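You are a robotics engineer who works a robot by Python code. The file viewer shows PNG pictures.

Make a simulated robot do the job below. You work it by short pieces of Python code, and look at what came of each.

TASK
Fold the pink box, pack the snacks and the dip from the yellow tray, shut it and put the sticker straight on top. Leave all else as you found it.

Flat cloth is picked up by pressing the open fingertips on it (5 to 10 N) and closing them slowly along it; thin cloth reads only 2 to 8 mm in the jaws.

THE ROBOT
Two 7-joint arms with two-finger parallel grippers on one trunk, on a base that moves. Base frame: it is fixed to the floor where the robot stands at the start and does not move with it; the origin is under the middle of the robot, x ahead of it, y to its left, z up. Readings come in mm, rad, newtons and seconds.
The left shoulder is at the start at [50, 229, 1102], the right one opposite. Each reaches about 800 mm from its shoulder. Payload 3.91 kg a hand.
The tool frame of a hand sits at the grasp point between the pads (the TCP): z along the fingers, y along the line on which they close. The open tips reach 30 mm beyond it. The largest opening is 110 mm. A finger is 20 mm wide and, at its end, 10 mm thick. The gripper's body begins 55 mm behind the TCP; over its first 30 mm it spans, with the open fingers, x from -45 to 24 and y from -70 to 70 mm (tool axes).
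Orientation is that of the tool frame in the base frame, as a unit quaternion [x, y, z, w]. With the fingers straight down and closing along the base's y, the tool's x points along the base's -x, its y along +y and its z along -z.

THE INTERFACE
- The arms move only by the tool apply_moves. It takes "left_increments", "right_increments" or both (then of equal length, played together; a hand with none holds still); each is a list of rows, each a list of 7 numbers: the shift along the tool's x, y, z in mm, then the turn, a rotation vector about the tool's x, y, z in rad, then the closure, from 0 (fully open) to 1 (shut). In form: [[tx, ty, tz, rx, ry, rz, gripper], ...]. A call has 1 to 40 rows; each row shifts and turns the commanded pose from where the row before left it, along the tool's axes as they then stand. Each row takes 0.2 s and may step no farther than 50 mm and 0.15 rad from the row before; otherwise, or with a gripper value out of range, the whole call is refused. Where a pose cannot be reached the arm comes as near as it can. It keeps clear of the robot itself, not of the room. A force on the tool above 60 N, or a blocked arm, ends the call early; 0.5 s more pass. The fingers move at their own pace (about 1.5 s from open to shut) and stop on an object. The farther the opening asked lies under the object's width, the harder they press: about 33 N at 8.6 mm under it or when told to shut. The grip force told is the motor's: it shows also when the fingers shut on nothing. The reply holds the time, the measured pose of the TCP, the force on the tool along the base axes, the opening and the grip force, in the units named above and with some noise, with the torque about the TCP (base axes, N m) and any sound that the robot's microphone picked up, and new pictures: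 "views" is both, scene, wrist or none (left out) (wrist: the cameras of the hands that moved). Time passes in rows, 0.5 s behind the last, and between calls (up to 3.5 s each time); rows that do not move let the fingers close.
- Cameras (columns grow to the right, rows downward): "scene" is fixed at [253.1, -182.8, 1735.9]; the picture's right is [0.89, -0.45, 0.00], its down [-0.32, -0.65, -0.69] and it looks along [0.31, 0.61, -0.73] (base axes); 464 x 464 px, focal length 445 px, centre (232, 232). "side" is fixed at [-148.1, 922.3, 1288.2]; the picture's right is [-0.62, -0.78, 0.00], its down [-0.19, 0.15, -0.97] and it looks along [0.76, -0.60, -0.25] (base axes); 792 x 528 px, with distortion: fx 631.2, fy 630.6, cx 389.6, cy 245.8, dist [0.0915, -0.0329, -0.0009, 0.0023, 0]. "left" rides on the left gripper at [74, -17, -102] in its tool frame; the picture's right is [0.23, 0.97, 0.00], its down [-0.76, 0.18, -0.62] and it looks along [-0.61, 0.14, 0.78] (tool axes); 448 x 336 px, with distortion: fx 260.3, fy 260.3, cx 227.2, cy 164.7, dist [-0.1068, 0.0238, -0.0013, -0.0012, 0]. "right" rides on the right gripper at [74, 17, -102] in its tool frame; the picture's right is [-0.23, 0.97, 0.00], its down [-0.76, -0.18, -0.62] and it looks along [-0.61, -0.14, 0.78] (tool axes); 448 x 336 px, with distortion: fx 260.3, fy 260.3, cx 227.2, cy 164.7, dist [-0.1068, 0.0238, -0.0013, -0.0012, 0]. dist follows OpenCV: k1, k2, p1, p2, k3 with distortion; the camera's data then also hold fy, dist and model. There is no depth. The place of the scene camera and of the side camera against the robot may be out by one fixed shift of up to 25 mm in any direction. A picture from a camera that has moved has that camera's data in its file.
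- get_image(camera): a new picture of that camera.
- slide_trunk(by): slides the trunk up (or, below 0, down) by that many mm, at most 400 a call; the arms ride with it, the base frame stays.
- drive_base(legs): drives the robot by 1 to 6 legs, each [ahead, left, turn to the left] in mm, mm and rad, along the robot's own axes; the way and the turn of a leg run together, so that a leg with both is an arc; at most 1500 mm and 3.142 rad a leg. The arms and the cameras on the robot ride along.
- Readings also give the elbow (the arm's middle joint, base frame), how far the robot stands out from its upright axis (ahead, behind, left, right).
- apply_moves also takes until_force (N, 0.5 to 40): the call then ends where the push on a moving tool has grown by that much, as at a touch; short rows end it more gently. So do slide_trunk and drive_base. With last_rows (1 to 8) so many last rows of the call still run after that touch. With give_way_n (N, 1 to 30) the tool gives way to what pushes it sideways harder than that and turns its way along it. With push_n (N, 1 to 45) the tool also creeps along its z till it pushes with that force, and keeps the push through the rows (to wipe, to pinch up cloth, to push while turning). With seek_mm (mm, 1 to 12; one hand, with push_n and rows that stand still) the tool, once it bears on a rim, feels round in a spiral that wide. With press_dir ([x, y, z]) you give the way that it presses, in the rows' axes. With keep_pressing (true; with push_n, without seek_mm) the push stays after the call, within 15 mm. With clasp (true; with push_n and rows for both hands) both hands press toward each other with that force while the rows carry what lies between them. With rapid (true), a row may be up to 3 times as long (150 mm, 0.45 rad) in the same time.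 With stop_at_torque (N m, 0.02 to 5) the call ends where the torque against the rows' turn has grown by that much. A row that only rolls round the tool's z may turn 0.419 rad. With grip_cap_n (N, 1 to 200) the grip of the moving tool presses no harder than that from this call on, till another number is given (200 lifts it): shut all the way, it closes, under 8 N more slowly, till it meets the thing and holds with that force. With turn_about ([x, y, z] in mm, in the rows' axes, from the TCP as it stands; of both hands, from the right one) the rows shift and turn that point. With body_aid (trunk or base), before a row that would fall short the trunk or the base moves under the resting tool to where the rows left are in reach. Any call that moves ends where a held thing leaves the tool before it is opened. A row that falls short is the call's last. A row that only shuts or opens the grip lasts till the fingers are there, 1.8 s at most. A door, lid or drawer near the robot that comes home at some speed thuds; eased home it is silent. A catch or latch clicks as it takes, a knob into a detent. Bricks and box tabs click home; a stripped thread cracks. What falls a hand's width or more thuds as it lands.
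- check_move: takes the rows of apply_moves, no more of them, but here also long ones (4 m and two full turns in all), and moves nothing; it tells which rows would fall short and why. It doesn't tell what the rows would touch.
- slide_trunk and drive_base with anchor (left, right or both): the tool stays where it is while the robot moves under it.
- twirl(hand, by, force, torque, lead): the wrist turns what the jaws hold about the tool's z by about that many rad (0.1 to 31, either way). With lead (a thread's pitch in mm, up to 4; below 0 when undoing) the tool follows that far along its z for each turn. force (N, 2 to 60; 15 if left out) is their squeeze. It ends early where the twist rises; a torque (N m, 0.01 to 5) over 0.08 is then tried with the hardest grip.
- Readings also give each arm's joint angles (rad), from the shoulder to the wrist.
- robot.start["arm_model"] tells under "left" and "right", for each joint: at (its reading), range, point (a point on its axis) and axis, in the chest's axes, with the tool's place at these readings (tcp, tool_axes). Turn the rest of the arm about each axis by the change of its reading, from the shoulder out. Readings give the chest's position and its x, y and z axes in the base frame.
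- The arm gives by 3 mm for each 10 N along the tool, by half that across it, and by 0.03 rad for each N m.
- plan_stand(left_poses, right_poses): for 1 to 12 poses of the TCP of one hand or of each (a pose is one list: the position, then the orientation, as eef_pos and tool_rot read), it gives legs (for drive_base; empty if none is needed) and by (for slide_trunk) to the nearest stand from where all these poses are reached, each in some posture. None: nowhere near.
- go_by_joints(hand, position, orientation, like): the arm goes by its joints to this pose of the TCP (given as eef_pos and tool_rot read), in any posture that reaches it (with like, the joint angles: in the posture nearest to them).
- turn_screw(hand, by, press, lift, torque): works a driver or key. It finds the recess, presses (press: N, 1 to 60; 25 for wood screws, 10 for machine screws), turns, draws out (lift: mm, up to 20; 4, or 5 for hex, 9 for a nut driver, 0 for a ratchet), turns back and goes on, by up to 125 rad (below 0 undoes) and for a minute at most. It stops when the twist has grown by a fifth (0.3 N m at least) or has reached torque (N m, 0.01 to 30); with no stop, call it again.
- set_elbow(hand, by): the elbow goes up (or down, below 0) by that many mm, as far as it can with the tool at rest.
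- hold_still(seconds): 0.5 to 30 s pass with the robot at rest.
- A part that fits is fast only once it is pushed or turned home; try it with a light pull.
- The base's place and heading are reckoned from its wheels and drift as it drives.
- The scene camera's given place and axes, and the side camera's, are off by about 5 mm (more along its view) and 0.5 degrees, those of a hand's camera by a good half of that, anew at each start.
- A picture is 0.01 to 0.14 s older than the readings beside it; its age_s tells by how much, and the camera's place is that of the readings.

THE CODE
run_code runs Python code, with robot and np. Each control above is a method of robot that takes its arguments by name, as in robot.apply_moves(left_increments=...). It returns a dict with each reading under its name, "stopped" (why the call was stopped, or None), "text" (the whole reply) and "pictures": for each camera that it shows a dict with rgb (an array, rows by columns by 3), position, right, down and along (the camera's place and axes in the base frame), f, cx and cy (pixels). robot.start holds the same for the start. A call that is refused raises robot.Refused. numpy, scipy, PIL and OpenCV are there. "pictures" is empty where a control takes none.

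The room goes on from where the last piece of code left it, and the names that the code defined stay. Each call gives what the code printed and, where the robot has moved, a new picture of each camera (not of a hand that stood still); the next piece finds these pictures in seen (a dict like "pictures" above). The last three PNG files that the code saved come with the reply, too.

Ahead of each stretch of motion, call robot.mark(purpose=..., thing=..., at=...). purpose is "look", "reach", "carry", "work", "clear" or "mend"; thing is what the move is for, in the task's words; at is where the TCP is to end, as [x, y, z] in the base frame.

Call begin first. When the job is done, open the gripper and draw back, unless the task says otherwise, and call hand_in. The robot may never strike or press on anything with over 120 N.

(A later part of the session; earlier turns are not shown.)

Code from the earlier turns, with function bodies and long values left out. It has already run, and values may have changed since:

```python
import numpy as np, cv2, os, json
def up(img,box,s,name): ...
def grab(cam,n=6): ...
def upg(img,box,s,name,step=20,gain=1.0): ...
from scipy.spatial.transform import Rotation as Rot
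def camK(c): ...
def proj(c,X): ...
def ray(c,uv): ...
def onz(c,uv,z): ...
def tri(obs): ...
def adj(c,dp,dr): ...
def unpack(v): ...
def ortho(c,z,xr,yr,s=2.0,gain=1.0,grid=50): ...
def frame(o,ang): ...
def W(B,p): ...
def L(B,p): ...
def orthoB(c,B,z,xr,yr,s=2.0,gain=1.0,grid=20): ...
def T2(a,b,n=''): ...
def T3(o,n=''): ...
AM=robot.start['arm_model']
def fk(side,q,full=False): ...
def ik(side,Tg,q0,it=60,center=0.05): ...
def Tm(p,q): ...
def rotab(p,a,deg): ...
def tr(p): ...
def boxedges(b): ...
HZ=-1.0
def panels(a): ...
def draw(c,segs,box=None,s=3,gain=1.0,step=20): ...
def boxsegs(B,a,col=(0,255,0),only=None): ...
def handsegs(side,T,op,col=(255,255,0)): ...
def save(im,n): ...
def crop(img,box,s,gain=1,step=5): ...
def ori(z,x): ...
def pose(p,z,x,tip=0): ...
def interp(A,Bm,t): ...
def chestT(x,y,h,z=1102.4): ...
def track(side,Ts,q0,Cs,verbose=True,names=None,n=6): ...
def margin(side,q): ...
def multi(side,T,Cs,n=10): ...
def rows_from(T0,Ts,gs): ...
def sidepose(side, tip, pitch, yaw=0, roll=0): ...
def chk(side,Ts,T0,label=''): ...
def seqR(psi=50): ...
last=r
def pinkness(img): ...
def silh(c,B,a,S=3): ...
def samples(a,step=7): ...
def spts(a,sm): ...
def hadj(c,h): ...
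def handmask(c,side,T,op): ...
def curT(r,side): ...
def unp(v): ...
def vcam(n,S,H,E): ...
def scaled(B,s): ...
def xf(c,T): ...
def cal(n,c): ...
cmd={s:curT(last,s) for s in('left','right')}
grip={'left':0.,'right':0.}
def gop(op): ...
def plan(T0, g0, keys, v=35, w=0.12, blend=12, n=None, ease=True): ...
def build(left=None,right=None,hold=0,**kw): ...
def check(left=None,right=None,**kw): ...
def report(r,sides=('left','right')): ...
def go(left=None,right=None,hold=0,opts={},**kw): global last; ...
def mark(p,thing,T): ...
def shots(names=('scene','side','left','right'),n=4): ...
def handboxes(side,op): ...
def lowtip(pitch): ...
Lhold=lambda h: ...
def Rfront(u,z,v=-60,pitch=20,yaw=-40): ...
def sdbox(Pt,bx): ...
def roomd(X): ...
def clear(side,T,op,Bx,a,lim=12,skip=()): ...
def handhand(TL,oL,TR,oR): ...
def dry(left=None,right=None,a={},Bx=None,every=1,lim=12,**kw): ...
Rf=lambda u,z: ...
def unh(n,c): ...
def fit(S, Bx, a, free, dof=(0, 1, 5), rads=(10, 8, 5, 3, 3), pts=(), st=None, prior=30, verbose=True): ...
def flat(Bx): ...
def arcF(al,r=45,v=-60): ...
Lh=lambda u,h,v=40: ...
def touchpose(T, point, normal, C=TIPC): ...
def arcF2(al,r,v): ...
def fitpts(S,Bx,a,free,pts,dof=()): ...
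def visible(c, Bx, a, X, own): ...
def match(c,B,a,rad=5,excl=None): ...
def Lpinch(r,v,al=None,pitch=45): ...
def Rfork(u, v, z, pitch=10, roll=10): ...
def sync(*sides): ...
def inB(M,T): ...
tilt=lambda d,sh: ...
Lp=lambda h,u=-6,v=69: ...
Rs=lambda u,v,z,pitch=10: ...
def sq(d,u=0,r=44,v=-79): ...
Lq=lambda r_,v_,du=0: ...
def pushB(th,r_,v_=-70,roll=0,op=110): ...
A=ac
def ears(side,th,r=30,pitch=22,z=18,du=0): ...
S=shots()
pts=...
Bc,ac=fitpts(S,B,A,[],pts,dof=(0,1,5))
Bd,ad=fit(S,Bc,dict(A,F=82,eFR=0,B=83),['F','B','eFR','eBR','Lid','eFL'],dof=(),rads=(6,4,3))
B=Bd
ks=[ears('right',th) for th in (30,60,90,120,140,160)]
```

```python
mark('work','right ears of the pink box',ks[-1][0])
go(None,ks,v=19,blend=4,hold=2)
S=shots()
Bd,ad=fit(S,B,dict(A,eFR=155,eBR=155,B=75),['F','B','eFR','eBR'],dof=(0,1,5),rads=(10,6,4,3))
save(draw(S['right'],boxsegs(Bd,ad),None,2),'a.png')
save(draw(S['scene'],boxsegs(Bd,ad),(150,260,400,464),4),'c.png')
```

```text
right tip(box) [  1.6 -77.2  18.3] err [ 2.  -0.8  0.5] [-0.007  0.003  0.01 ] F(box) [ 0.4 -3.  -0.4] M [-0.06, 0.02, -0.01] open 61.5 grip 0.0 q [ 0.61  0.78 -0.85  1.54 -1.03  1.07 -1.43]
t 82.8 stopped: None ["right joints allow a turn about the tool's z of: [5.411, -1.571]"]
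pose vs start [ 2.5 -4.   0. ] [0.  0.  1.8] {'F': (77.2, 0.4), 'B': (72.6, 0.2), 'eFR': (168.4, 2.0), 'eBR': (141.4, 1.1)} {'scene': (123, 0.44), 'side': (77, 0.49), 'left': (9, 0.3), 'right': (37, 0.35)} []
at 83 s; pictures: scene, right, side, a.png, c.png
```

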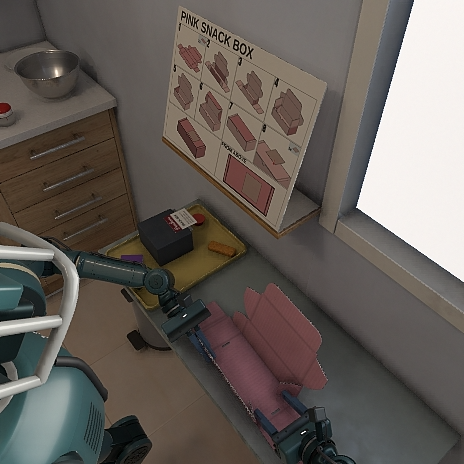

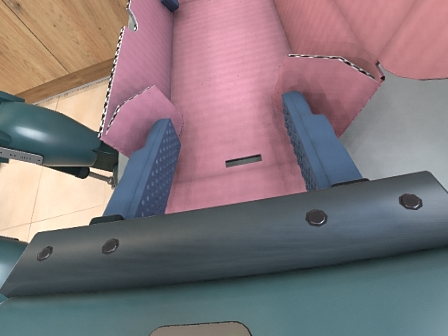

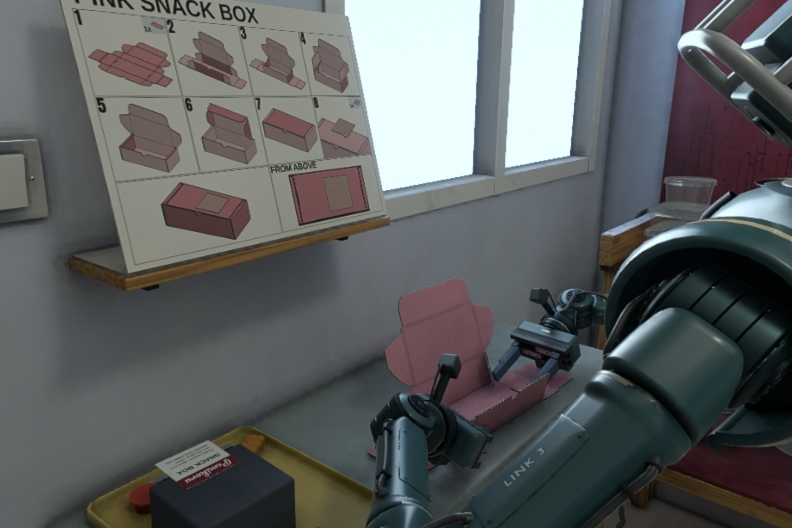

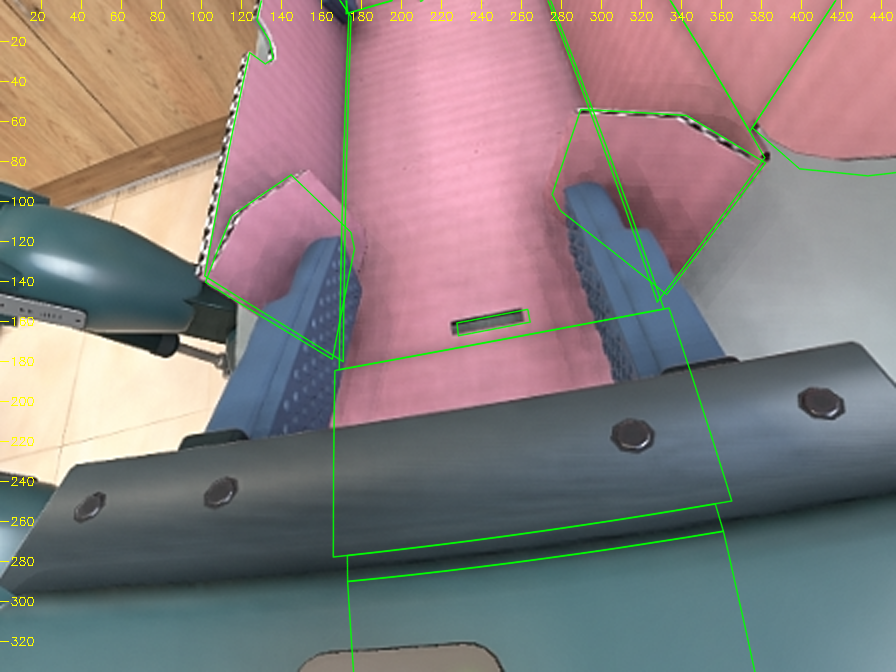

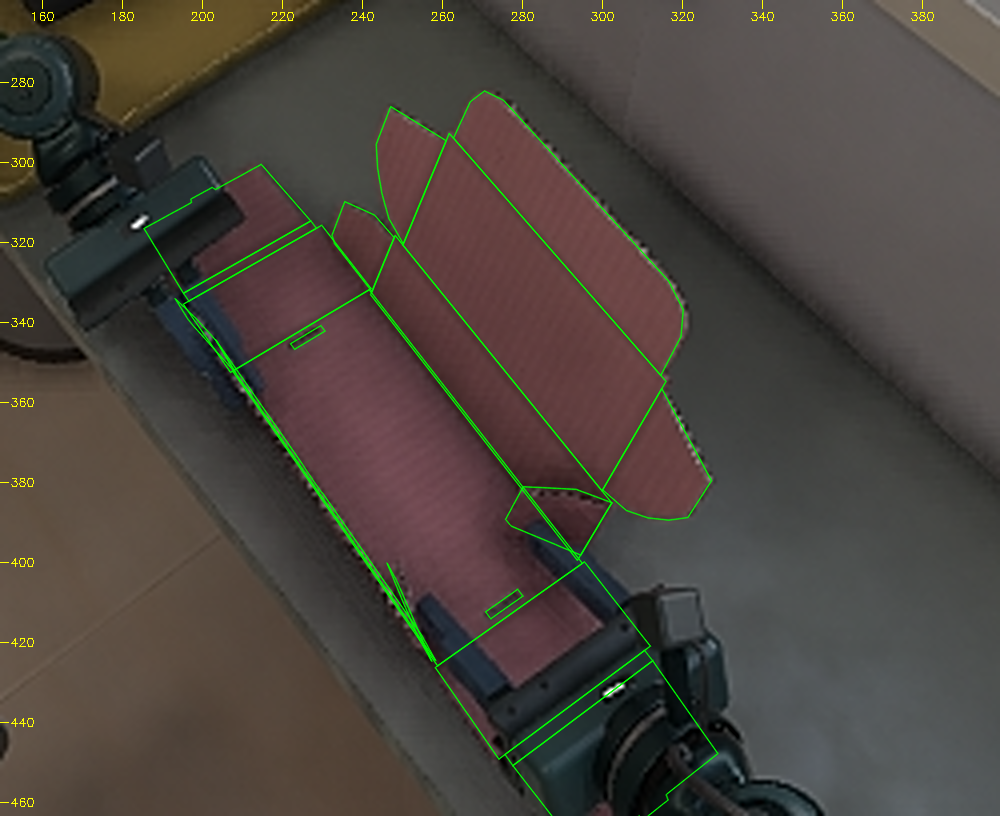

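```python
print(inB(np.eye(4),cmd['left']) if False else '')
print(L(B,W(cmd['left'],[0,0,30])), L(B,W(curT(last,'left'),[0,0,30])), HZ)
```

```text
[-52.94538915  73.37764051  11.25367613] [-49.98226267  77.87651188  13.32988567] -1.0
at 83 s; pictures: none, as the robot has not moved
```

```python
print(np.array(AM['right']['range']).round(2)); print(np.array(AM['left']['range']).round(2))
print([k for k in last.keys()])
print(last['text'])
```

```text
[[-1.15  2.97]
 [-0.4   2.57]
 [-2.57  2.57]
 [ 0.03  2.51]
 [-2.86  2.86]
 [-2.01  2.01]
 [-3.    3.  ]]
[[-1.15  2.97]
 [-0.4   2.57]
 [-2.57  2.57]
 [ 0.03  2.51]
 [-2.86  2.86]
 [-2.01  2.01]
 [-3.    3.  ]]
['stopped', 'text', 'time', 'left_eef_pos', 'left_tool_rot', 'left_ft_force', 'left_mean force', 'left_wrist_torque', 'left_opening', 'left_gripper_force', 'left_joint angles', 'left_elbow', 'right_eef_pos', 'right_tool_rot', 'right_ft_force', 'right_mean force', 'right_wrist_torque', 'right_opening', 'right_gripper_force', 'right_joint angles', 'right_elbow', "right joints allow a turn about the tool's z of", 'trunk travel left (down, up)', 'robot x, y, heading', 'stands out', 'chest position', 'chest axes', 'pictures']
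time: 82.8
left_eef_pos: [413.7, 317.7, 810.4]
left_tool_rot: [0.605, -0.599, 0.444, 0.278]
left_ft_force: [-0.2, 3.6, 5.7]
left_mean force: [-0.14, 4.39, 5.37]
left_wrist_torque: [-0.01, -0.08, -0.01]
left_opening: 2.5
left_gripper_force: 33.2
left_joint angles: [0.429, 0.883, -0.843, 1.922, 1.791, -0.754, 1.855]
left_elbow: [136.3, 665.0, 917.0]
right_eef_pos: [492.1, 115.9, 813.3]
right_tool_rot: [0.551, 0.622, 0.367, -0.418]
right_ft_force: [0.7, -2.9, -0.4]
right_mean force: [1.53, -2.43, 0.5]
right_wrist_torque: [-0.06, 0.02, -0.01]
right_opening: 61.5
right_gripper_force: 0.0
right_joint angles: [0.613, 0.777, -0.853, 1.541, -1.03, 1.068, -1.429]
right_elbow: [266.5, -222.6, 917.6]
right joints allow a turn about the tool's z of: [5.411, -1.571]
trunk travel left (down, up): [-322.0, 181.0]
robot x, y, heading: [28.1, 195.0, 0.094]
stands out: [511.0, 295.0, 533.0, 509.0]
chest position: [29.7, 192.1, 1101.7]
chest axes: [[0.9957, 0.0929, 0.0003], [-0.0929, 0.9957, 0.0], [-0.0003, 0.0, 1.0]]
at 83 s; pictures: none, as the robot has not moved
```

```python
from scipy.interpolate import PchipInterpolator
def tplan(T0,g0,keys,n,tend):
    ts=[0]+[k[0] for k in keys]; Ts=[T0]+[k[1] for k in keys]; gs=[g0]
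    for k in keys: gs.append(gs[-1] if k[2] is None else k[2])
    Q=Rot.from_matrix(np.array(Ts)[:,:3,:3]).as_quat()
    for i in range(1,len(Q)):
        if Q[i]@Q[i-1]<0: Q[i]*=-1
    Y=np.c_[np.array(Ts)[:,:3,3],Q,gs]
    ts=np.r_[-0.3,ts,ts[-1]+0.3]; Y=np.vstack([Y[0],Y,Y[-1]])
    f=PchipInterpolator(ts,Y); out=[];g=[]
    for t in np.linspace(0,tend,n+1)[1:]:
        y=f(min(t,ts[-2])); out.append(Tm(y[:3],y[3:7]/np.linalg.norm(y[3:7]))); g.append(float(np.clip(y[7],0,1)))
    return out,g
_build0=build
def build(left=None,right=None,hold=0,**kw):
    K={s:k for s,k in(('left',left),('right',right)) if k}
    if len(list(K.values())[0][0])==2: return _build0(left,right,hold,**kw)
    tend=max(k[-1][0] for k in K.values()); n=int(np.ceil(tend/0.2-1e-6))
    while True:
        P={s:tplan(cmd[s],grip[s],k,n,tend) for s,k in K.items()}
        R_=np.vstack([rows_from(cmd[s],*P[s]) for s in P])
        if np.linalg.norm(R_[:,:3],axis=1).max()<48 and np.linalg.norm(R_[:,3:6],axis=1).max()<0.145: break
        n+=1
    return {s:(P[s][0]+[P[s][0][-1]]*hold,P[s][1]+[P[s][1][-1]]*hold) for s in P}
def rollpose(side,tip,pitch,roll=90):
    # from the side pose rolled so that the fingers close along v, camera toward the robot
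    T=sidepose(side,tip,pitch); sg=-1 if side=='right' else 1
    R1=rotab((0,0,0),(0,0,1),sg*roll); 
    return T@R1
print(rollpose('right',(0,0,0),42)[:3,:3].round(2),rollpose('left',(0,0,0),42)[:3,:3].round(2))
Lpress=cmd['left'].copy()
Lfree=cmd['left'].copy(); Lfree[2,3]+=2.6
TIP=rotab((0,218.5,-3),(1,0,0),-4.0)
kl=[(1.9,Lpress,None),(3.0,inB(TIP,Lfree),None)]
kr=[(0.7,B@rollpose('right',(0,-122,25),25,4),gop(58)),(1.5,B@rollpose('right',(-10,-190,48),36,36),gop(25)),(2.3,B@rollpose('right',(-20,-243,40),42,70),1.0),(3.0,B@rollpose('right',(-22,-241,13),42,90),1.0),(3.6,B@rollpose('right',(-22,-220,8.5),42,90),1.0)]
A.update(F=79,B=73,eFR=90,eBR=76,Lid=0)
dry(kl,kr,a=A,lim=6); check(kl,kr)
```

```text
[[-1.    0.    0.  ]
 [ 0.    0.67  0.74]
 [ 0.    0.74 -0.67]] [[-1.   -0.    0.  ]
 [-0.    0.67 -0.74]
 [ 0.   -0.74 -0.67]]
0 {'left': [(-2.4, 'f-2', 'F'), (-2.4, 'f-2', 'eFL'), (-2.3, 'f-', 'F'), (-1.7, 'f+2', 'eFL'), (-0.4, 'f+3', 'eFL'), (1.4, 'f-', 'eFL'), (2.0, 'f+', 'F')], 'right': [(-3.3, 'f-', 'eFR'), (-3.2, 'f+2', 'eBR'), (-0.8, 'f+', 'eBR'), (-0.2, 'f-2', 'eFR')]} hands 145.4
1 {'left': [(-2.4, 'f-2', 'F'), (-2.4, 'f-2', 'eFL'), (-2.3, 'f-', 'F'), (-1.7, 'f+2', 'eFL'), (-0.4, 'f+3', 'eFL'), (1.4, 'f-', 'eFL'), (2.0, 'f+', 'F')], 'right': [(-4.4, 'f+', 'eBR'), (-3.9, 'f-', 'eFR'), (1.5, 'f+2', 'eBR')]} hands 155.3
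2 {'left': [(-2.4, 'f-2', 'F'), (-2.4, 'f-2', 'eFL'), (-2.3, 'f-', 'F'), (-1.7, 'f+2', 'eFL'), (-0.4, 'f+3', 'eFL'), (1.4, 'f-', 'eFL'), (2.0, 'f+', 'F')], 'right': [(-3.2, 'f+', 'eBR'), (0.4, 'f-', 'eFR')]} hands 168.6
3 {'left': [(-2.4, 'f-2', 'F'), (-2.4, 'f-2', 'eFL'), (-2.3, 'f-', 'F'), (-1.7, 'f+2', 'eFL'), (-0.4, 'f+3', 'eFL'), (1.4, 'f-', 'eFL'), (2.0, 'f+', 'F')], 'right': [(5.0, 'f+', 'eBR')]} hands 182.3
4 {'left': [(-2.4, 'f-2', 'F'), (-2.4, 'f-2', 'eFL'), (-2.3, 'f-', 'F'), (-1.7, 'f+2', 'eFL'), (-0.4, 'f+3', 'eFL'), (1.4, 'f-', 'eFL'), (2.0, 'f+', 'F')], 'right': []} hands 194.8
5 {'left': [(-2.4, 'f-2', 'F'), (-2.4, 'f-2', 'eFL'), (-2.3, 'f-', 'F'), (-1.7, 'f+2', 'eFL'), (-0.4, 'f+3', 'eFL'), (1.4, 'f-', 'eFL'), (2.0, 'f+', 'F')], 'right': []} hands 209.0
6 {'left': [(-2.4, 'f-2', 'F'), (-2.4, 'f-2', 'eFL'), (-2.3, 'f-', 'F'), (-1.7, 'f+2', 'eFL'), (-0.4, 'f+3', 'eFL'), (1.4, 'f-', 'eFL'), (2.0, 'f+', 'F')], 'right': []} hands 224.3
7 {'left': [(-2.4, 'f-2', 'F'), (-2.4, 'f-2', 'eFL'), (-2.3, 'f-', 'F'), (-1.7, 'f+2', 'eFL'), (-0.4, 'f+3', 'eFL'), (1.4, 'f-', 'eFL'), (2.0, 'f+', 'F')], 'right': []} hands 237.6
8 {'left': [(-2.4, 'f-2', 'F'), (-2.4, 'f-2', 'eFL'), (-2.3, 'f-', 'F'), (-1.7, 'f+2', 'eFL'), (-0.4, 'f+3', 'eFL'), (1.4, 'f-', 'eFL'), (2.0, 'f+', 'F')], 'right': []} hands 248.7
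9 {'left': [(-2.4, 'f-2', 'F'), (-2.4, 'f-2', 'eFL'), (-2.3, 'f-', 'F'), (-1.7, 'f+2', 'eFL'), (-0.4, 'f+3', 'eFL'), (1.4, 'f-', 'eFL'), (2.0, 'f+', 'F')], 'right': []} hands 258.9
10 {'left': [(-2.4, 'f-2', 'F'), (-2.4, 'f-2', 'eFL'), (-2.3, 'f-', 'F'), (-1.7, 'f+2', 'eFL'), (-0.4, 'f+3', 'eFL'), (1.4, 'f-', 'eFL'), (2.0, 'f+', 'F')], 'right': []} hands 270.8
11 {'left': [(-2.4, 'f-2', 'F'), (-2.4, 'f-2', 'eFL'), (-2.3, 'f-', 'F'), (-1.7, 'f+2', 'eFL'), (-0.4, 'f+3', 'eFL'), (1.4, 'f-', 'eFL'), (2.0, 'f+', 'F')], 'right': []} hands 283.7
12 {'left': [(-2.3, 'f-2', 'F'), (-2.3, 'f-2', 'eFL'), (-2.2, 'f-', 'F'), (-1.9, 'f+2', 'eFL'), (-0.1, 'f+3', 'eFL'), (1.2, 'f-', 'eFL'), (1.9, 'f+', 'F')], 'right': []} hands 295.5
13 {'left': [(-2.0, 'f-2', 'F'), (-2.0, 'f-2', 'eFL'), (-1.9, 'f+2', 'eFL'), (-1.9, 'f-', 'F'), (0.6, 'f-', 'eFL'), (0.7, 'f+3', 'eFL'), (1.6, 'f+', 'F')], 'right': []} hands 303.5
14 {'left': [(-2.2, 'f+2', 'eFL'), (-1.6, 'f-2', 'F'), (-1.6, 'f-2', 'eFL'), (-1.5, 'f-', 'F'), (0.7, 'f-', 'eFL'), (1.1, 'f+', 'F'), (1.5, 'f+2', 'F')], 'right': []} hands 305.6
15 {'left': [(-2.3, 'f+2', 'eFL'), (-1.2, 'f-2', 'F'), (-1.1, 'f-', 'F'), (-1.1, 'f-2', 'eFL'), (0.6, 'f+', 'F'), (0.8, 'f-', 'eFL'), (1.0, 'f+2', 'F')], 'right': []} hands 305.8
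16 {'left': [(-2.6, 'f+2', 'eFL'), (-0.7, 'f-2', 'F'), (-0.7, 'f-2', 'eFL'), (-0.6, 'f-', 'F'), (-0.2, 'f-', 'eFL'), (0.1, 'f+', 'F'), (0.6, 'f+2', 'F')], 'right': []} hands 306.0
17 {'left': [(-2.8, 'f+2', 'eFL'), (-0.4, 'f-2', 'F'), (-0.4, 'f-2', 'eFL'), (-0.3, 'f-', 'F'), (-0.2, 'f+', 'F'), (0.1, 'f-', 'eFL'), (0.2, 'f+2', 'F')], 'right': []} hands 306.4
18 {'left': [(-2.7, 'f+2', 'eFL'), (-0.4, 'f+', 'F'), (-0.3, 'f-', 'F'), (-0.3, 'f-', 'eFL'), (-0.3, 'f-2', 'F'), (-0.3, 'f-2', 'eFL'), (0.1, 'f+2', 'F')], 'right': []} hands 306.2
19 {'left': [(-2.7, 'f+2', 'eFL'), (-0.4, 'f+', 'F'), (-0.3, 'f-', 'F'), (-0.3, 'f-', 'eFL'), (-0.3, 'f-2', 'F'), (-0.2, 'f-2', 'eFL'), (0.1, 'f+2', 'F')], 'right': []} hands 303.3
20 {'left': [(-2.7, 'f+2', 'eFL'), (-0.4, 'f+', 'F'), (-0.3, 'f-', 'F'), (-0.3, 'f-', 'eFL'), (-0.3, 'f-2', 'F'), (-0.2, 'f-2', 'eFL'), (0.1, 'f+2', 'F')], 'right': [(5.3, 'f-', 'table')]} hands 296.1
21 {'left': [(-2.7, 'f+2', 'eFL'), (-0.4, 'f+', 'F'), (-0.3, 'f-', 'F'), (-0.3, 'f-', 'eFL'), (-0.3, 'f-2', 'F'), (-0.2, 'f-2', 'eFL'), (0.1, 'f+2', 'F')], 'right': [(4.3, 'f-', 'table')]} hands 288.8
22 {'left': [(-2.7, 'f+2', 'eFL'), (-0.4, 'f+', 'F'), (-0.3, 'f-', 'F'), (-0.3, 'f-', 'eFL'), (-0.3, 'f-2', 'F'), (-0.2, 'f-2', 'eFL'), (0.1, 'f+2', 'F')], 'right': [(3.9, 'f-', 'table')]} hands 285.4
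23 rows: every row is in reach
at 83 s; pictures: scene, side
```

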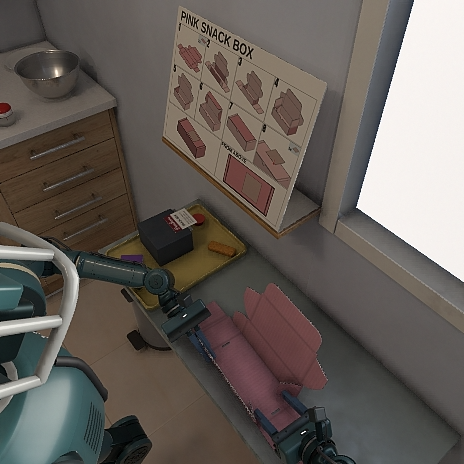

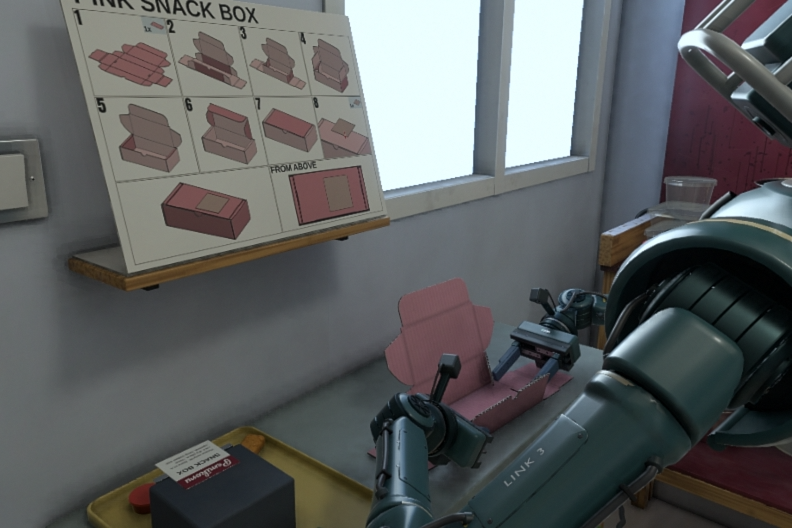

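```python
mark('reach','right side wall of the pink box',kr[3][1])
go(kl,kr[:4])
S=shots()
Bt=B@TIP
Bd,ad=fit(S,Bt,A,['F','B','eFR','eBR','oR'],dof=(0,1,2,3,4,5),rads=(10,6,4,3))
save(draw(S['right'],boxsegs(Bd,ad),None,2),'a.png')
save(draw(S['side'],boxsegs(Bd,ad),(350,250,620,470),4),'b.png')
save(draw(S['scene'],boxsegs(Bd,ad),(150,260,400,464),4),'c.png')
```

```text
left tip(box) [-50.9  78.7  22.9] err [ 1.5  3.9 -1. ] [ 0.006 -0.007  0.003] F(box) [ 0.7 -0.6  0.3] M [0.07, -0.01, 0.0] open 2.5 grip 32.6 q [ 0.39  0.87 -0.79  1.91  1.89 -0.76  1.77]
right tip(box) [ -20.3 -240.4   12.4] err [ 1.8  0.8 -0.6] [-0.     0.006  0.001] F(box) [-0.8 -0.1  0.9] M [-0.02, 0.03, 0.04] open 0.0 grip 25.7 q [ 0.52  1.04 -0.63  1.57 -1.2   1.34 -2.98]
t 87.1 stopped: None ["left joints allow a turn about the tool's z of: [4.712, -1.92]", "right joints allow a turn about the tool's z of: [6.109, 0.0]"]
pose vs start [-0.6 -6.5 12.3] [-4.   3.8  1.3] {'F': (74.1, 0.3), 'B': (64.4, 0.2), 'eFR': (95.5, 9.7), 'eBR': (71.4, 0.6), 'oR': (0.3, 0.2)} {'scene': (184, 0.45), 'side': (97, 0.24), 'left': (9, 0.38), 'right': (83, 0.39)} []
at 87 s; pictures: scene, right, left, side, a.png, b.png, c.png
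```

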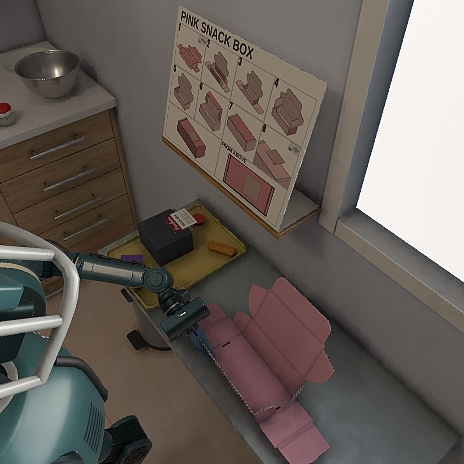

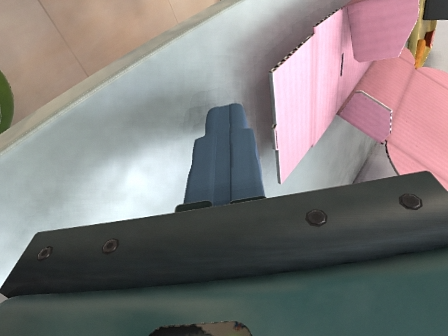

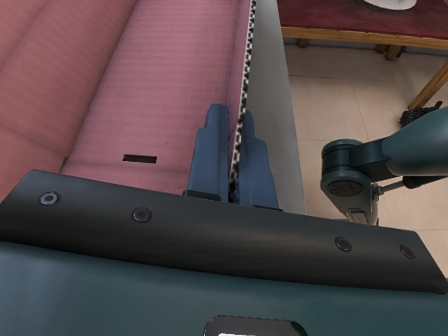

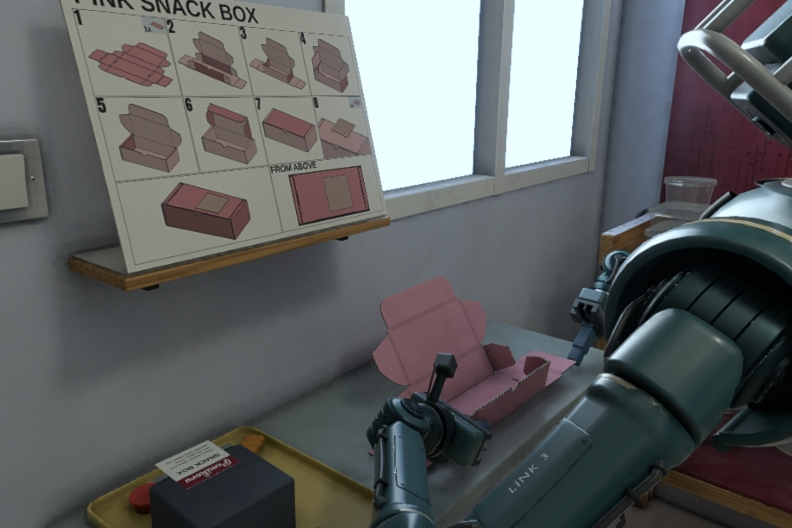

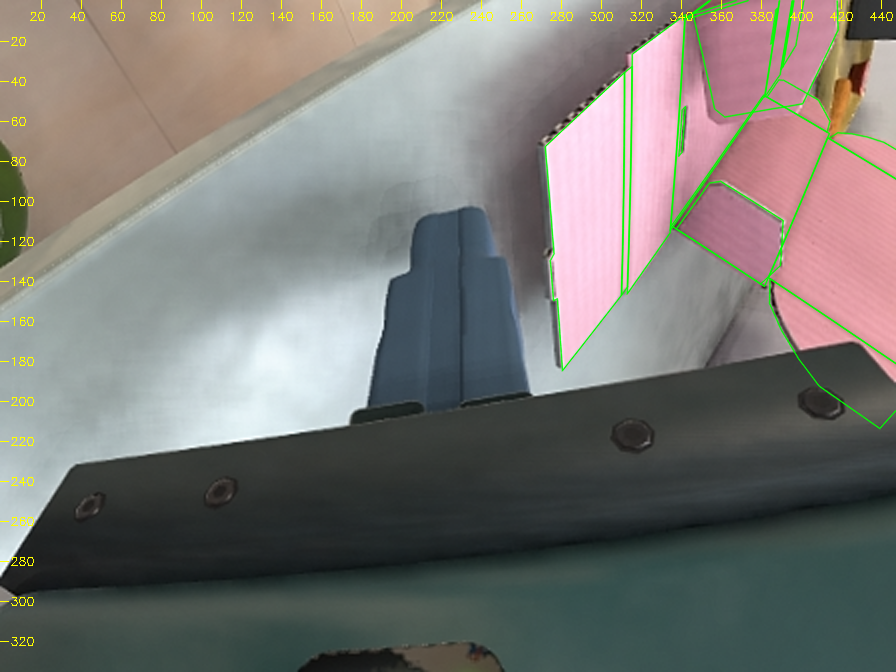

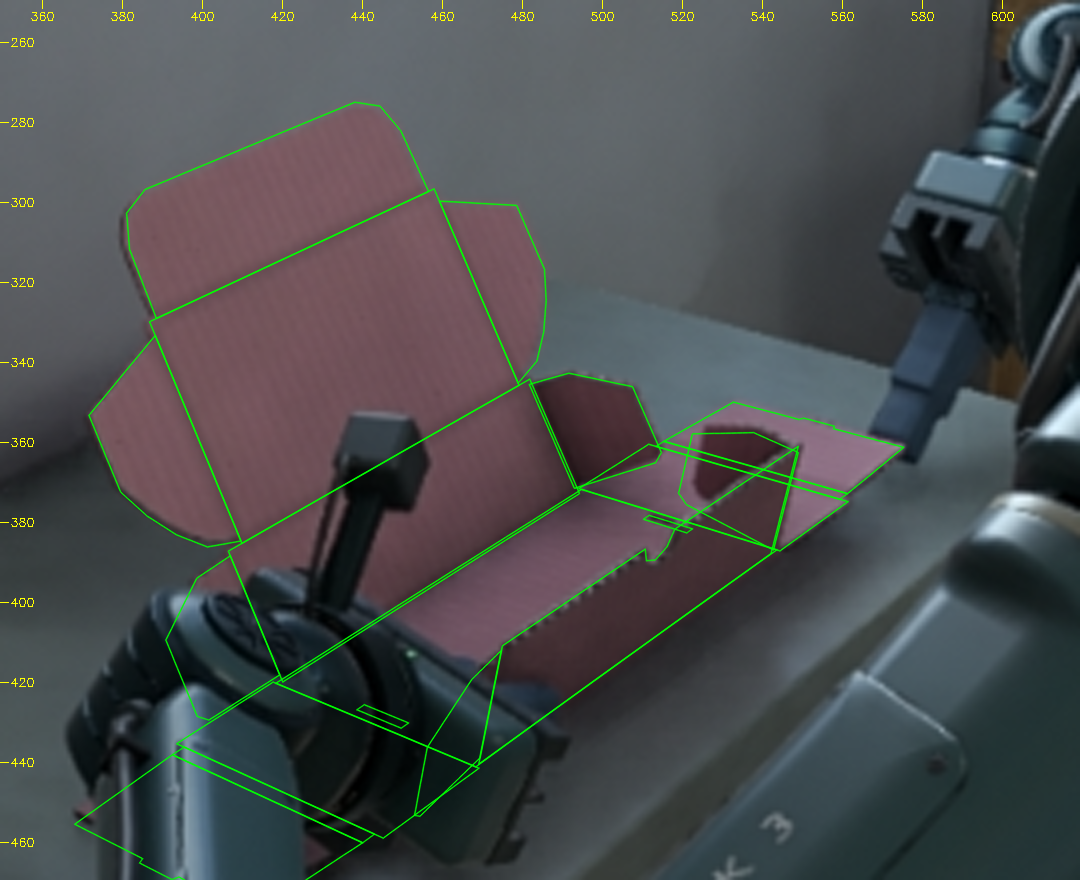

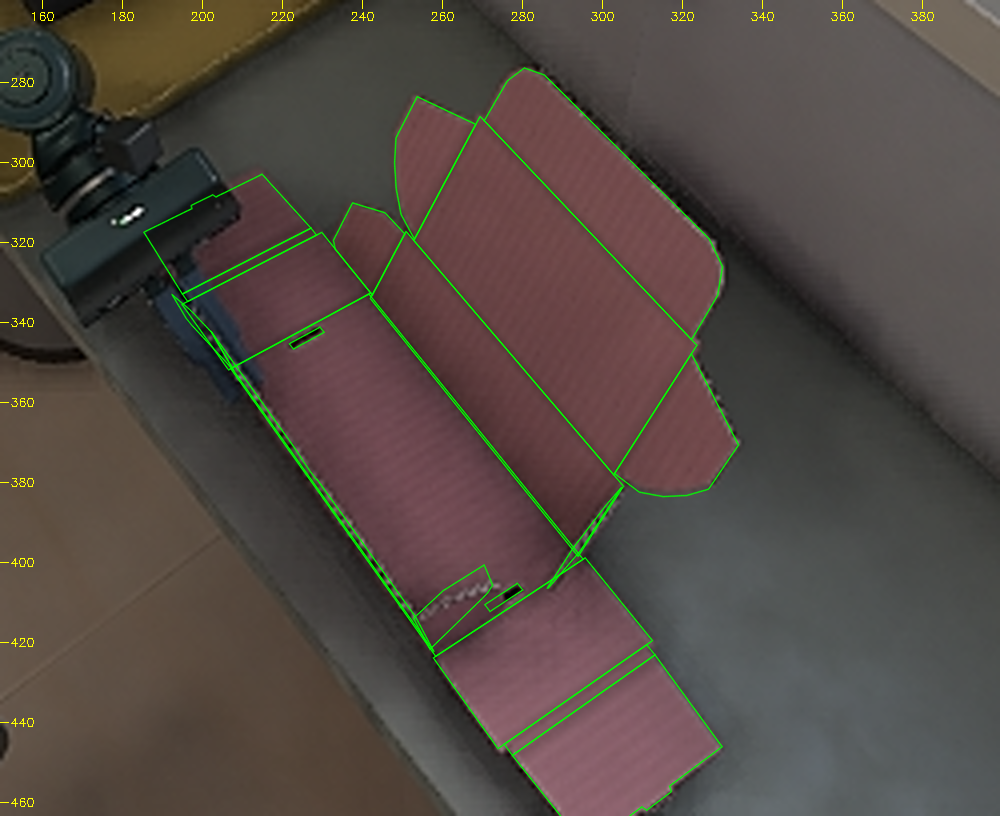

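```python
Bt=Bd; A.update(ad); A['eFR']=85
print('flap end',L(B,W(Bt,[[-22,-218.5,-3],[-22,-103,-1],[0,0,0]])).round(1))
def contact(phi,psi=0,r=101):
    # (d,z) of the point on the flap's underside, and the direction of the push
    f=np.radians(phi); s=np.radians(phi+min(psi,90)); e=np.radians(phi+psi)
    u=lambda a:np.array([np.cos(a),np.sin(a)])
    return np.array([103,-1])+55*u(f)+6.5*u(s)+(r-61.5)*u(e)+2*np.array([np.sin(e),-np.cos(e)])
def rollkey(side,C,pitch,op,feat,u=-22,Bx=None):
    # feat: 10 = back corner of the inner finger's tip, 0 = its pad corner
    p=np.radians(pitch); yin=np.array([-np.sin(p),np.cos(p)])
    c=np.array(C)-(op/2+feat)*yin; s=-1 if side=='right' else 1
    return (B if Bx is None else Bx)@rollpose(side,(u,s*c[0],c[1]),pitch),gop(op)
seq=[]
for phi,p in((30,42),(50,46),(70,57),(90,70)): seq.append(rollkey('right',contact(phi),p,0,10))
for psi,p,op in((30,72,15),(60,74,38),(80,76,52)): seq.append(rollkey('right',contact(90,psi),p,op,10))
for psi,p,op in((110,80,48),(140,86,31),(165,90,18),(180,90,11)): seq.append(rollkey('right',contact(90,psi,91),p,op,0))
for T,g in seq: print(L(B,W(T,[0,0,30])).round(1),round(110*(1-g),1))
check(None,[(0.4*(i+1),T,g) for i,(T,g) in enumerate(seq)])
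Cs=np.eye(4); Cs[:3,:3]=np.array(last['chest axes']).T; Cs[:3,3]=last['chest position']
_=track('right',[T for T,g in seq],last['right_joint angles'],Cs)
```

```text
flap end [[ -19.2 -217.5   25.8]
 [ -19.9 -102.2   19.8]
 [   1.4    0.7   12.3]]
[ -22.  -198.2   40.3] 0.0
[ -22.  -176.6   68.1] 0.0
[ -22.  -147.8   87.8] 0.0
[ -22.  -114.4   96.6] 0.0
[-22.  -98.4  89.4] 15.0
[-22.  -92.   70.7] 38.0
[-22.  -93.   55.2] 52.0
[-22.  -91.7  41.6] 48.0
[-22.  -91.5  31.6] 31.0
[-22.  -95.9  26. ] 18.0
[ -22.  -100.    24.5] 11.0
22 rows: every row is in reach
0 [ 0.5   0.97 -0.54  1.7  -1.3   1.36 -2.8 ] err 0.0 elbow [ 153. -480. -152.] wrist [ 434. -376. -131.]
1 [ 0.61  0.97 -0.6   1.8  -1.36  1.38 -2.63] err 0.0 elbow [ 170. -478. -141.] wrist [ 434. -344.  -92.]
2 [ 0.88  0.94 -0.84  1.89 -1.48  1.42 -2.38] err 0.0 elbow [ 209. -471. -114.] wrist [ 432. -282.  -46.]
3 [ 1.2   0.83 -1.16  1.92 -1.57  1.48 -2.13] err 0.0 elbow [ 261. -445.  -72.] wrist [ 431. -204.  -15.]
4 [ 1.35  0.8  -1.36  1.91 -1.55  1.4  -2.07] err 0.0 elbow [ 276. -437.  -47.] wrist [ 430. -181.  -19.]
5 [ 1.4   0.77 -1.48  1.9  -1.57  1.34 -2.05] err 0.0 elbow [ 284. -430.  -38.] wrist [ 430. -167.  -36.]
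6 [ 1.42  0.75 -1.55  1.89 -1.59  1.31 -2.03] err 0.0 elbow [ 288. -425.  -35.] wrist [ 430. -160.  -49.]
7 [ 1.45  0.7  -1.61  1.87 -1.63  1.33 -1.99] err 0.0 elbow [ 298. -413.  -32.] wrist [ 430. -144.  -60.]
8 [ 1.48  0.63 -1.68  1.85 -1.66  1.37 -1.93] err 0.0 elbow [ 312. -395.  -25.] wrist [ 429. -121.  -67.]
9 [ 1.51  0.59 -1.73  1.83 -1.67  1.4  -1.91] err 0.0 elbow [ 318. -385.  -18.] wrist [ 429. -110.  -72.]
10 [ 1.52  0.6  -1.74  1.83 -1.66  1.39 -1.91] err 0.0 elbow [ 317. -387.  -17.] wrist [ 429. -114.  -74.]
at 87 s; pictures: scene, side
```

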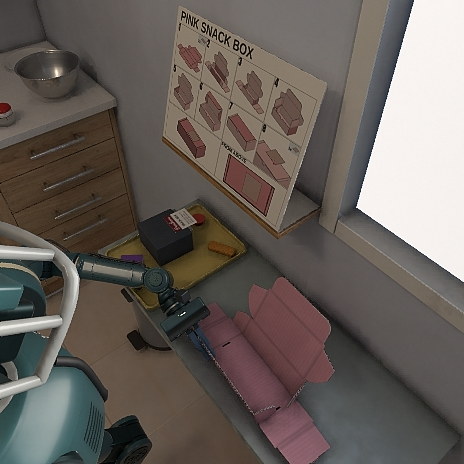

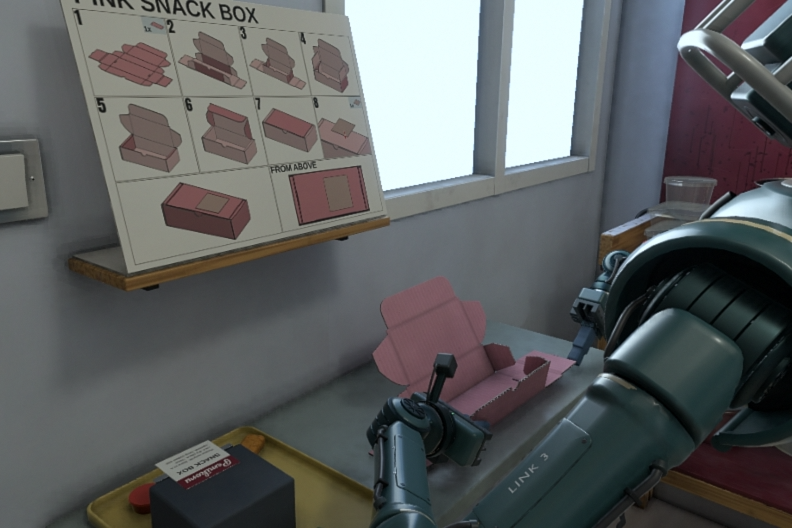

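```python
UP=rotab((-49.5,0,-1),(0,1,0),10.5)
Lup=inB(UP,Lpress); Lup[2,3]-=0.7
kl=[(0.9,cmd['left'],None),(1.9,Lpress,None),(2.7,Lpress,None),(3.6,Lup,None)]
kr=[(0.55,B@rollpose('right',(-22,-224,9),42),1.0),(0.95,B@rollpose('right',(-22,-212.5,12),42),1.0),(1.7,B@rollpose('right',(-22,-200,38.5),42),1.0)]
for t,(T,g) in zip((2.3,2.9,3.7),seq[1:4]): kr.append((t,T,g))
mark('work','right side wall of the pink box',kr[-1][1])
go(kl,kr,hold=2)
S=shots()
Bd,ad=fit(S,B,dict(A,F=90,oR=88,eFR=90,eBR=90),['F','B','oR','iR'],dof=(0,1,2,3,4,5),rads=(10,6,4,3))
save(draw(S['right'],boxsegs(Bd,ad),None,2),'a.png')
save(draw(S['side'],boxsegs(Bd,ad),(350,250,620,470),4),'b.png')
save(draw(S['scene'],boxsegs(Bd,ad),(150,260,400,464),4),'c.png')
```

```text
left tip(box) [-49.   75.5  13.8] err [1.1 2.2 2.8] [-0.001 -0.008  0.007] F(box) [2.3 0.5 6.6] M [-0.07, -0.12, 0.0] open 2.5 grip 33.0 q [ 0.49  0.85 -0.86  1.86  1.85 -0.85  1.98]
right tip(box) [ -20.6 -114.4   97.5] err [1.5 0.1 0.9] [0.001 0.004 0.001] F(box) [ 0.3 -0.7  0.1] M [0.01, 0.02, -0.02] open 0.0 grip 25.6 q [ 1.03  0.75 -0.93  1.91 -1.67  1.63 -2.14]
t 91.4 stopped: None ["left joints allow a turn about the tool's z of: [4.887, -1.047]", "right joints allow a turn about the tool's z of: [5.236, -0.873]"]
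pose vs start [-2.8 -7.6  1.2] [-0.2  0.2  2. ] {'F': (89.4, 0.3), 'B': (63.7, 0.2), 'oR': (84.7, 0.5), 'iR': (10.9, 1.0)} {'scene': (85, 0.31), 'side': (106, 0.31), 'left': (4, 4.34), 'right': (97, 0.44)} []
at 91 s; pictures: scene, right, left, side, a.png, b.png, c.png
```

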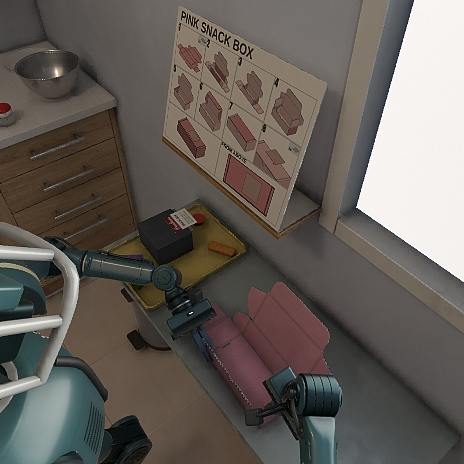

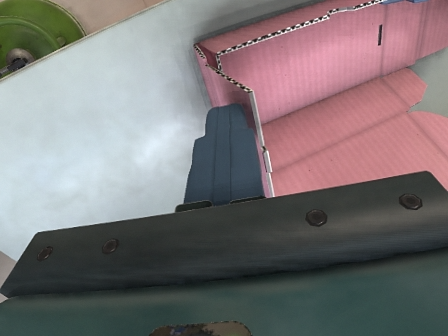

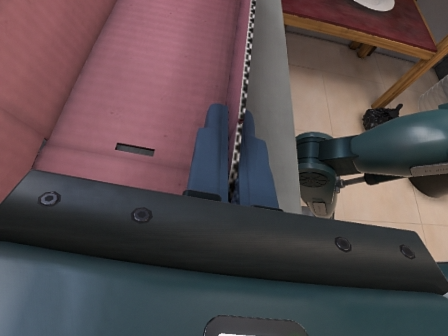

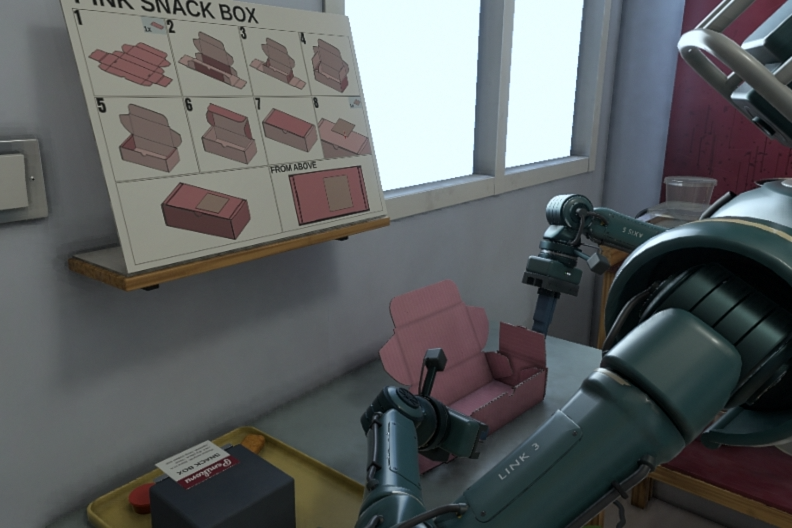

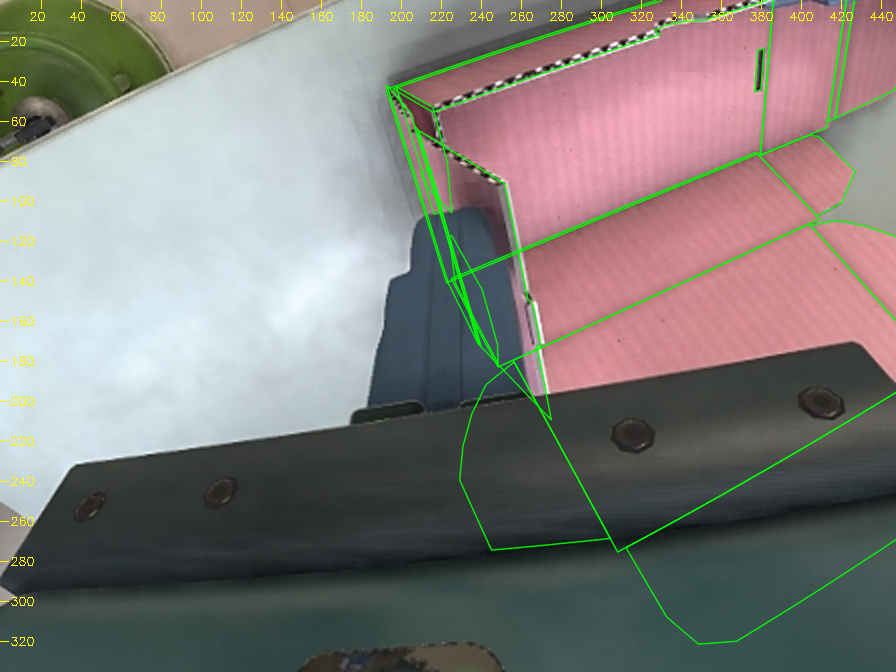

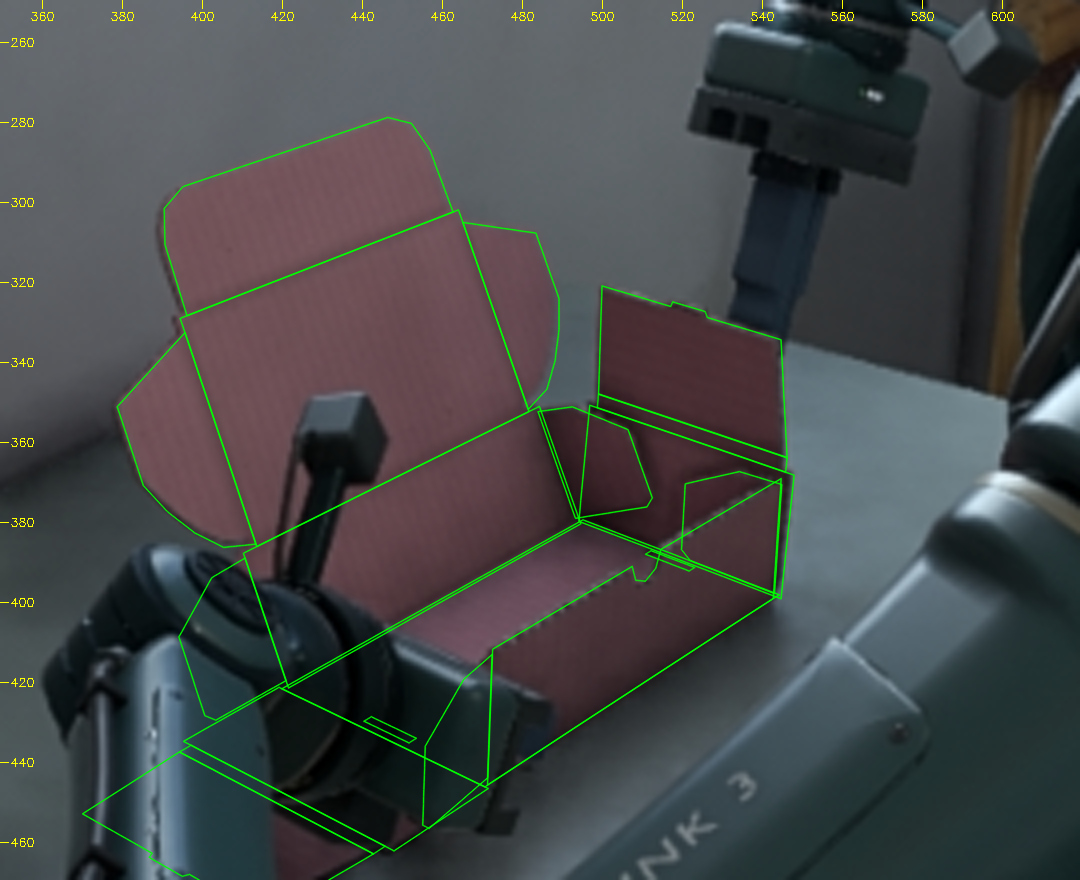

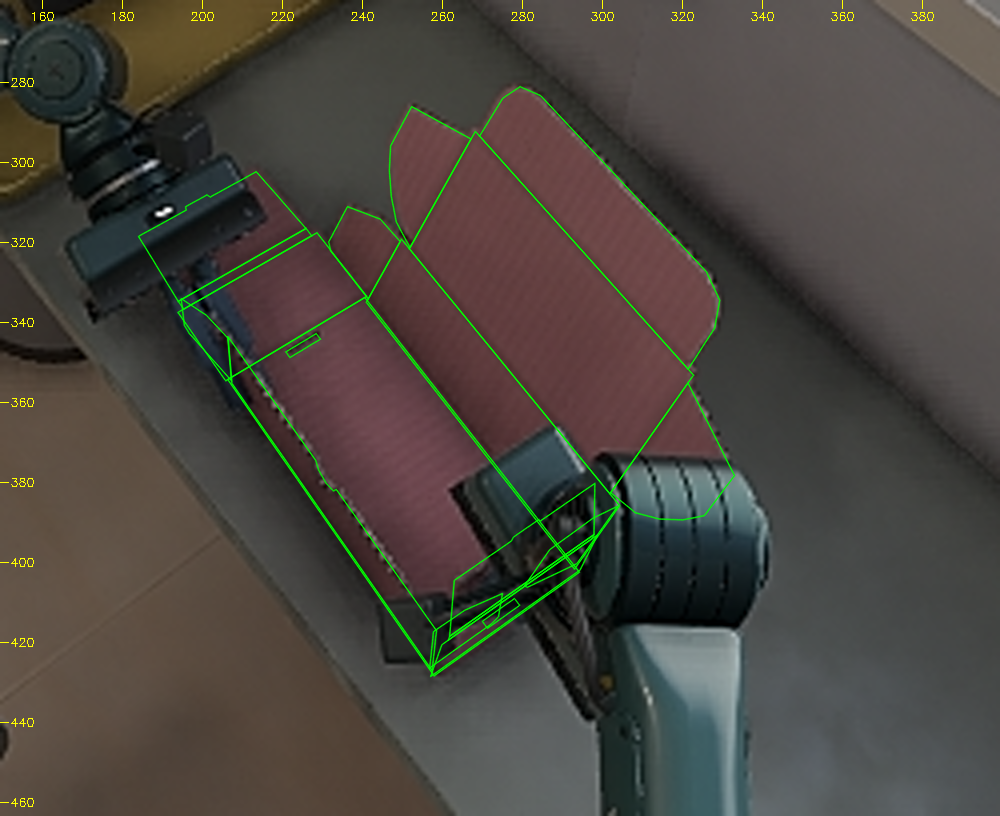

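```python
B=flat(Bd); A.update(ad); A.update(eFR=90,eBR=90)
def rollseq(side,u=-22):
    seq=[]
    for psi,p,op in((30,72,15),(60,74,38),(80,76,54)): seq.append(rollkey(side,contact(90,psi),p,op,10,u))
    for psi,p,op in((110,80,50),(140,86,33),(165,90,19),(180,90,12)): seq.append(rollkey(side,contact(90,psi,92),p,op,0,u))
    return seq
seq=rollseq('right')
kr=[(t,T,g) for t,(T,g) in zip((0.6,1.2,1.7,2.4),seq[:4])]
mark('work','right inner wall of the pink box',kr[-1][1])
go(None,kr,hold=2)
S=shots()
Bd,ad=fit(S,B,dict(A,F=90,oR=90,sR=60,iR=50),['B','oR','sR','iR'],dof=(0,1,2,3,4,5),rads=(10,6,4,3))
save(draw(S['right'],boxsegs(Bd,ad),(120,0,420,230),4),'a.png')
save(draw(S['side'],boxsegs(Bd,ad),(440,290,600,430),7),'b.png')
save(draw(S['right'],[],(120,0,420,230),4),'c.png')
```

```text
right tip(box) [-20.6 -91.7  42.1] err [1.6 0.1 1. ] [0.006 0.007 0.003] F(box) [-1.9  1.1  3.6] M [0.11, 0.05, 0.03] open 50.6 grip 0.9 q [ 1.04  0.63 -1.09  1.86 -1.85  1.66 -2.09]
t 94.3 stopped: None ["right joints allow a turn about the tool's z of: [5.236, -0.873]"]
pose vs start [-1.8 -7.1 -0.1] [-0.   0.1  2. ] {'B': (64.2, 0.2), 'oR': (82.3, 0.3), 'sR': (49.8, 6.4), 'iR': (55.8, 13.5)} {'scene': (80, 0.23), 'side': (94, 0.29), 'left': (10, 0.27), 'right': (66, 0.21)} []
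at 94 s; pictures: scene, right, side, a.png, b.png, c.png
```

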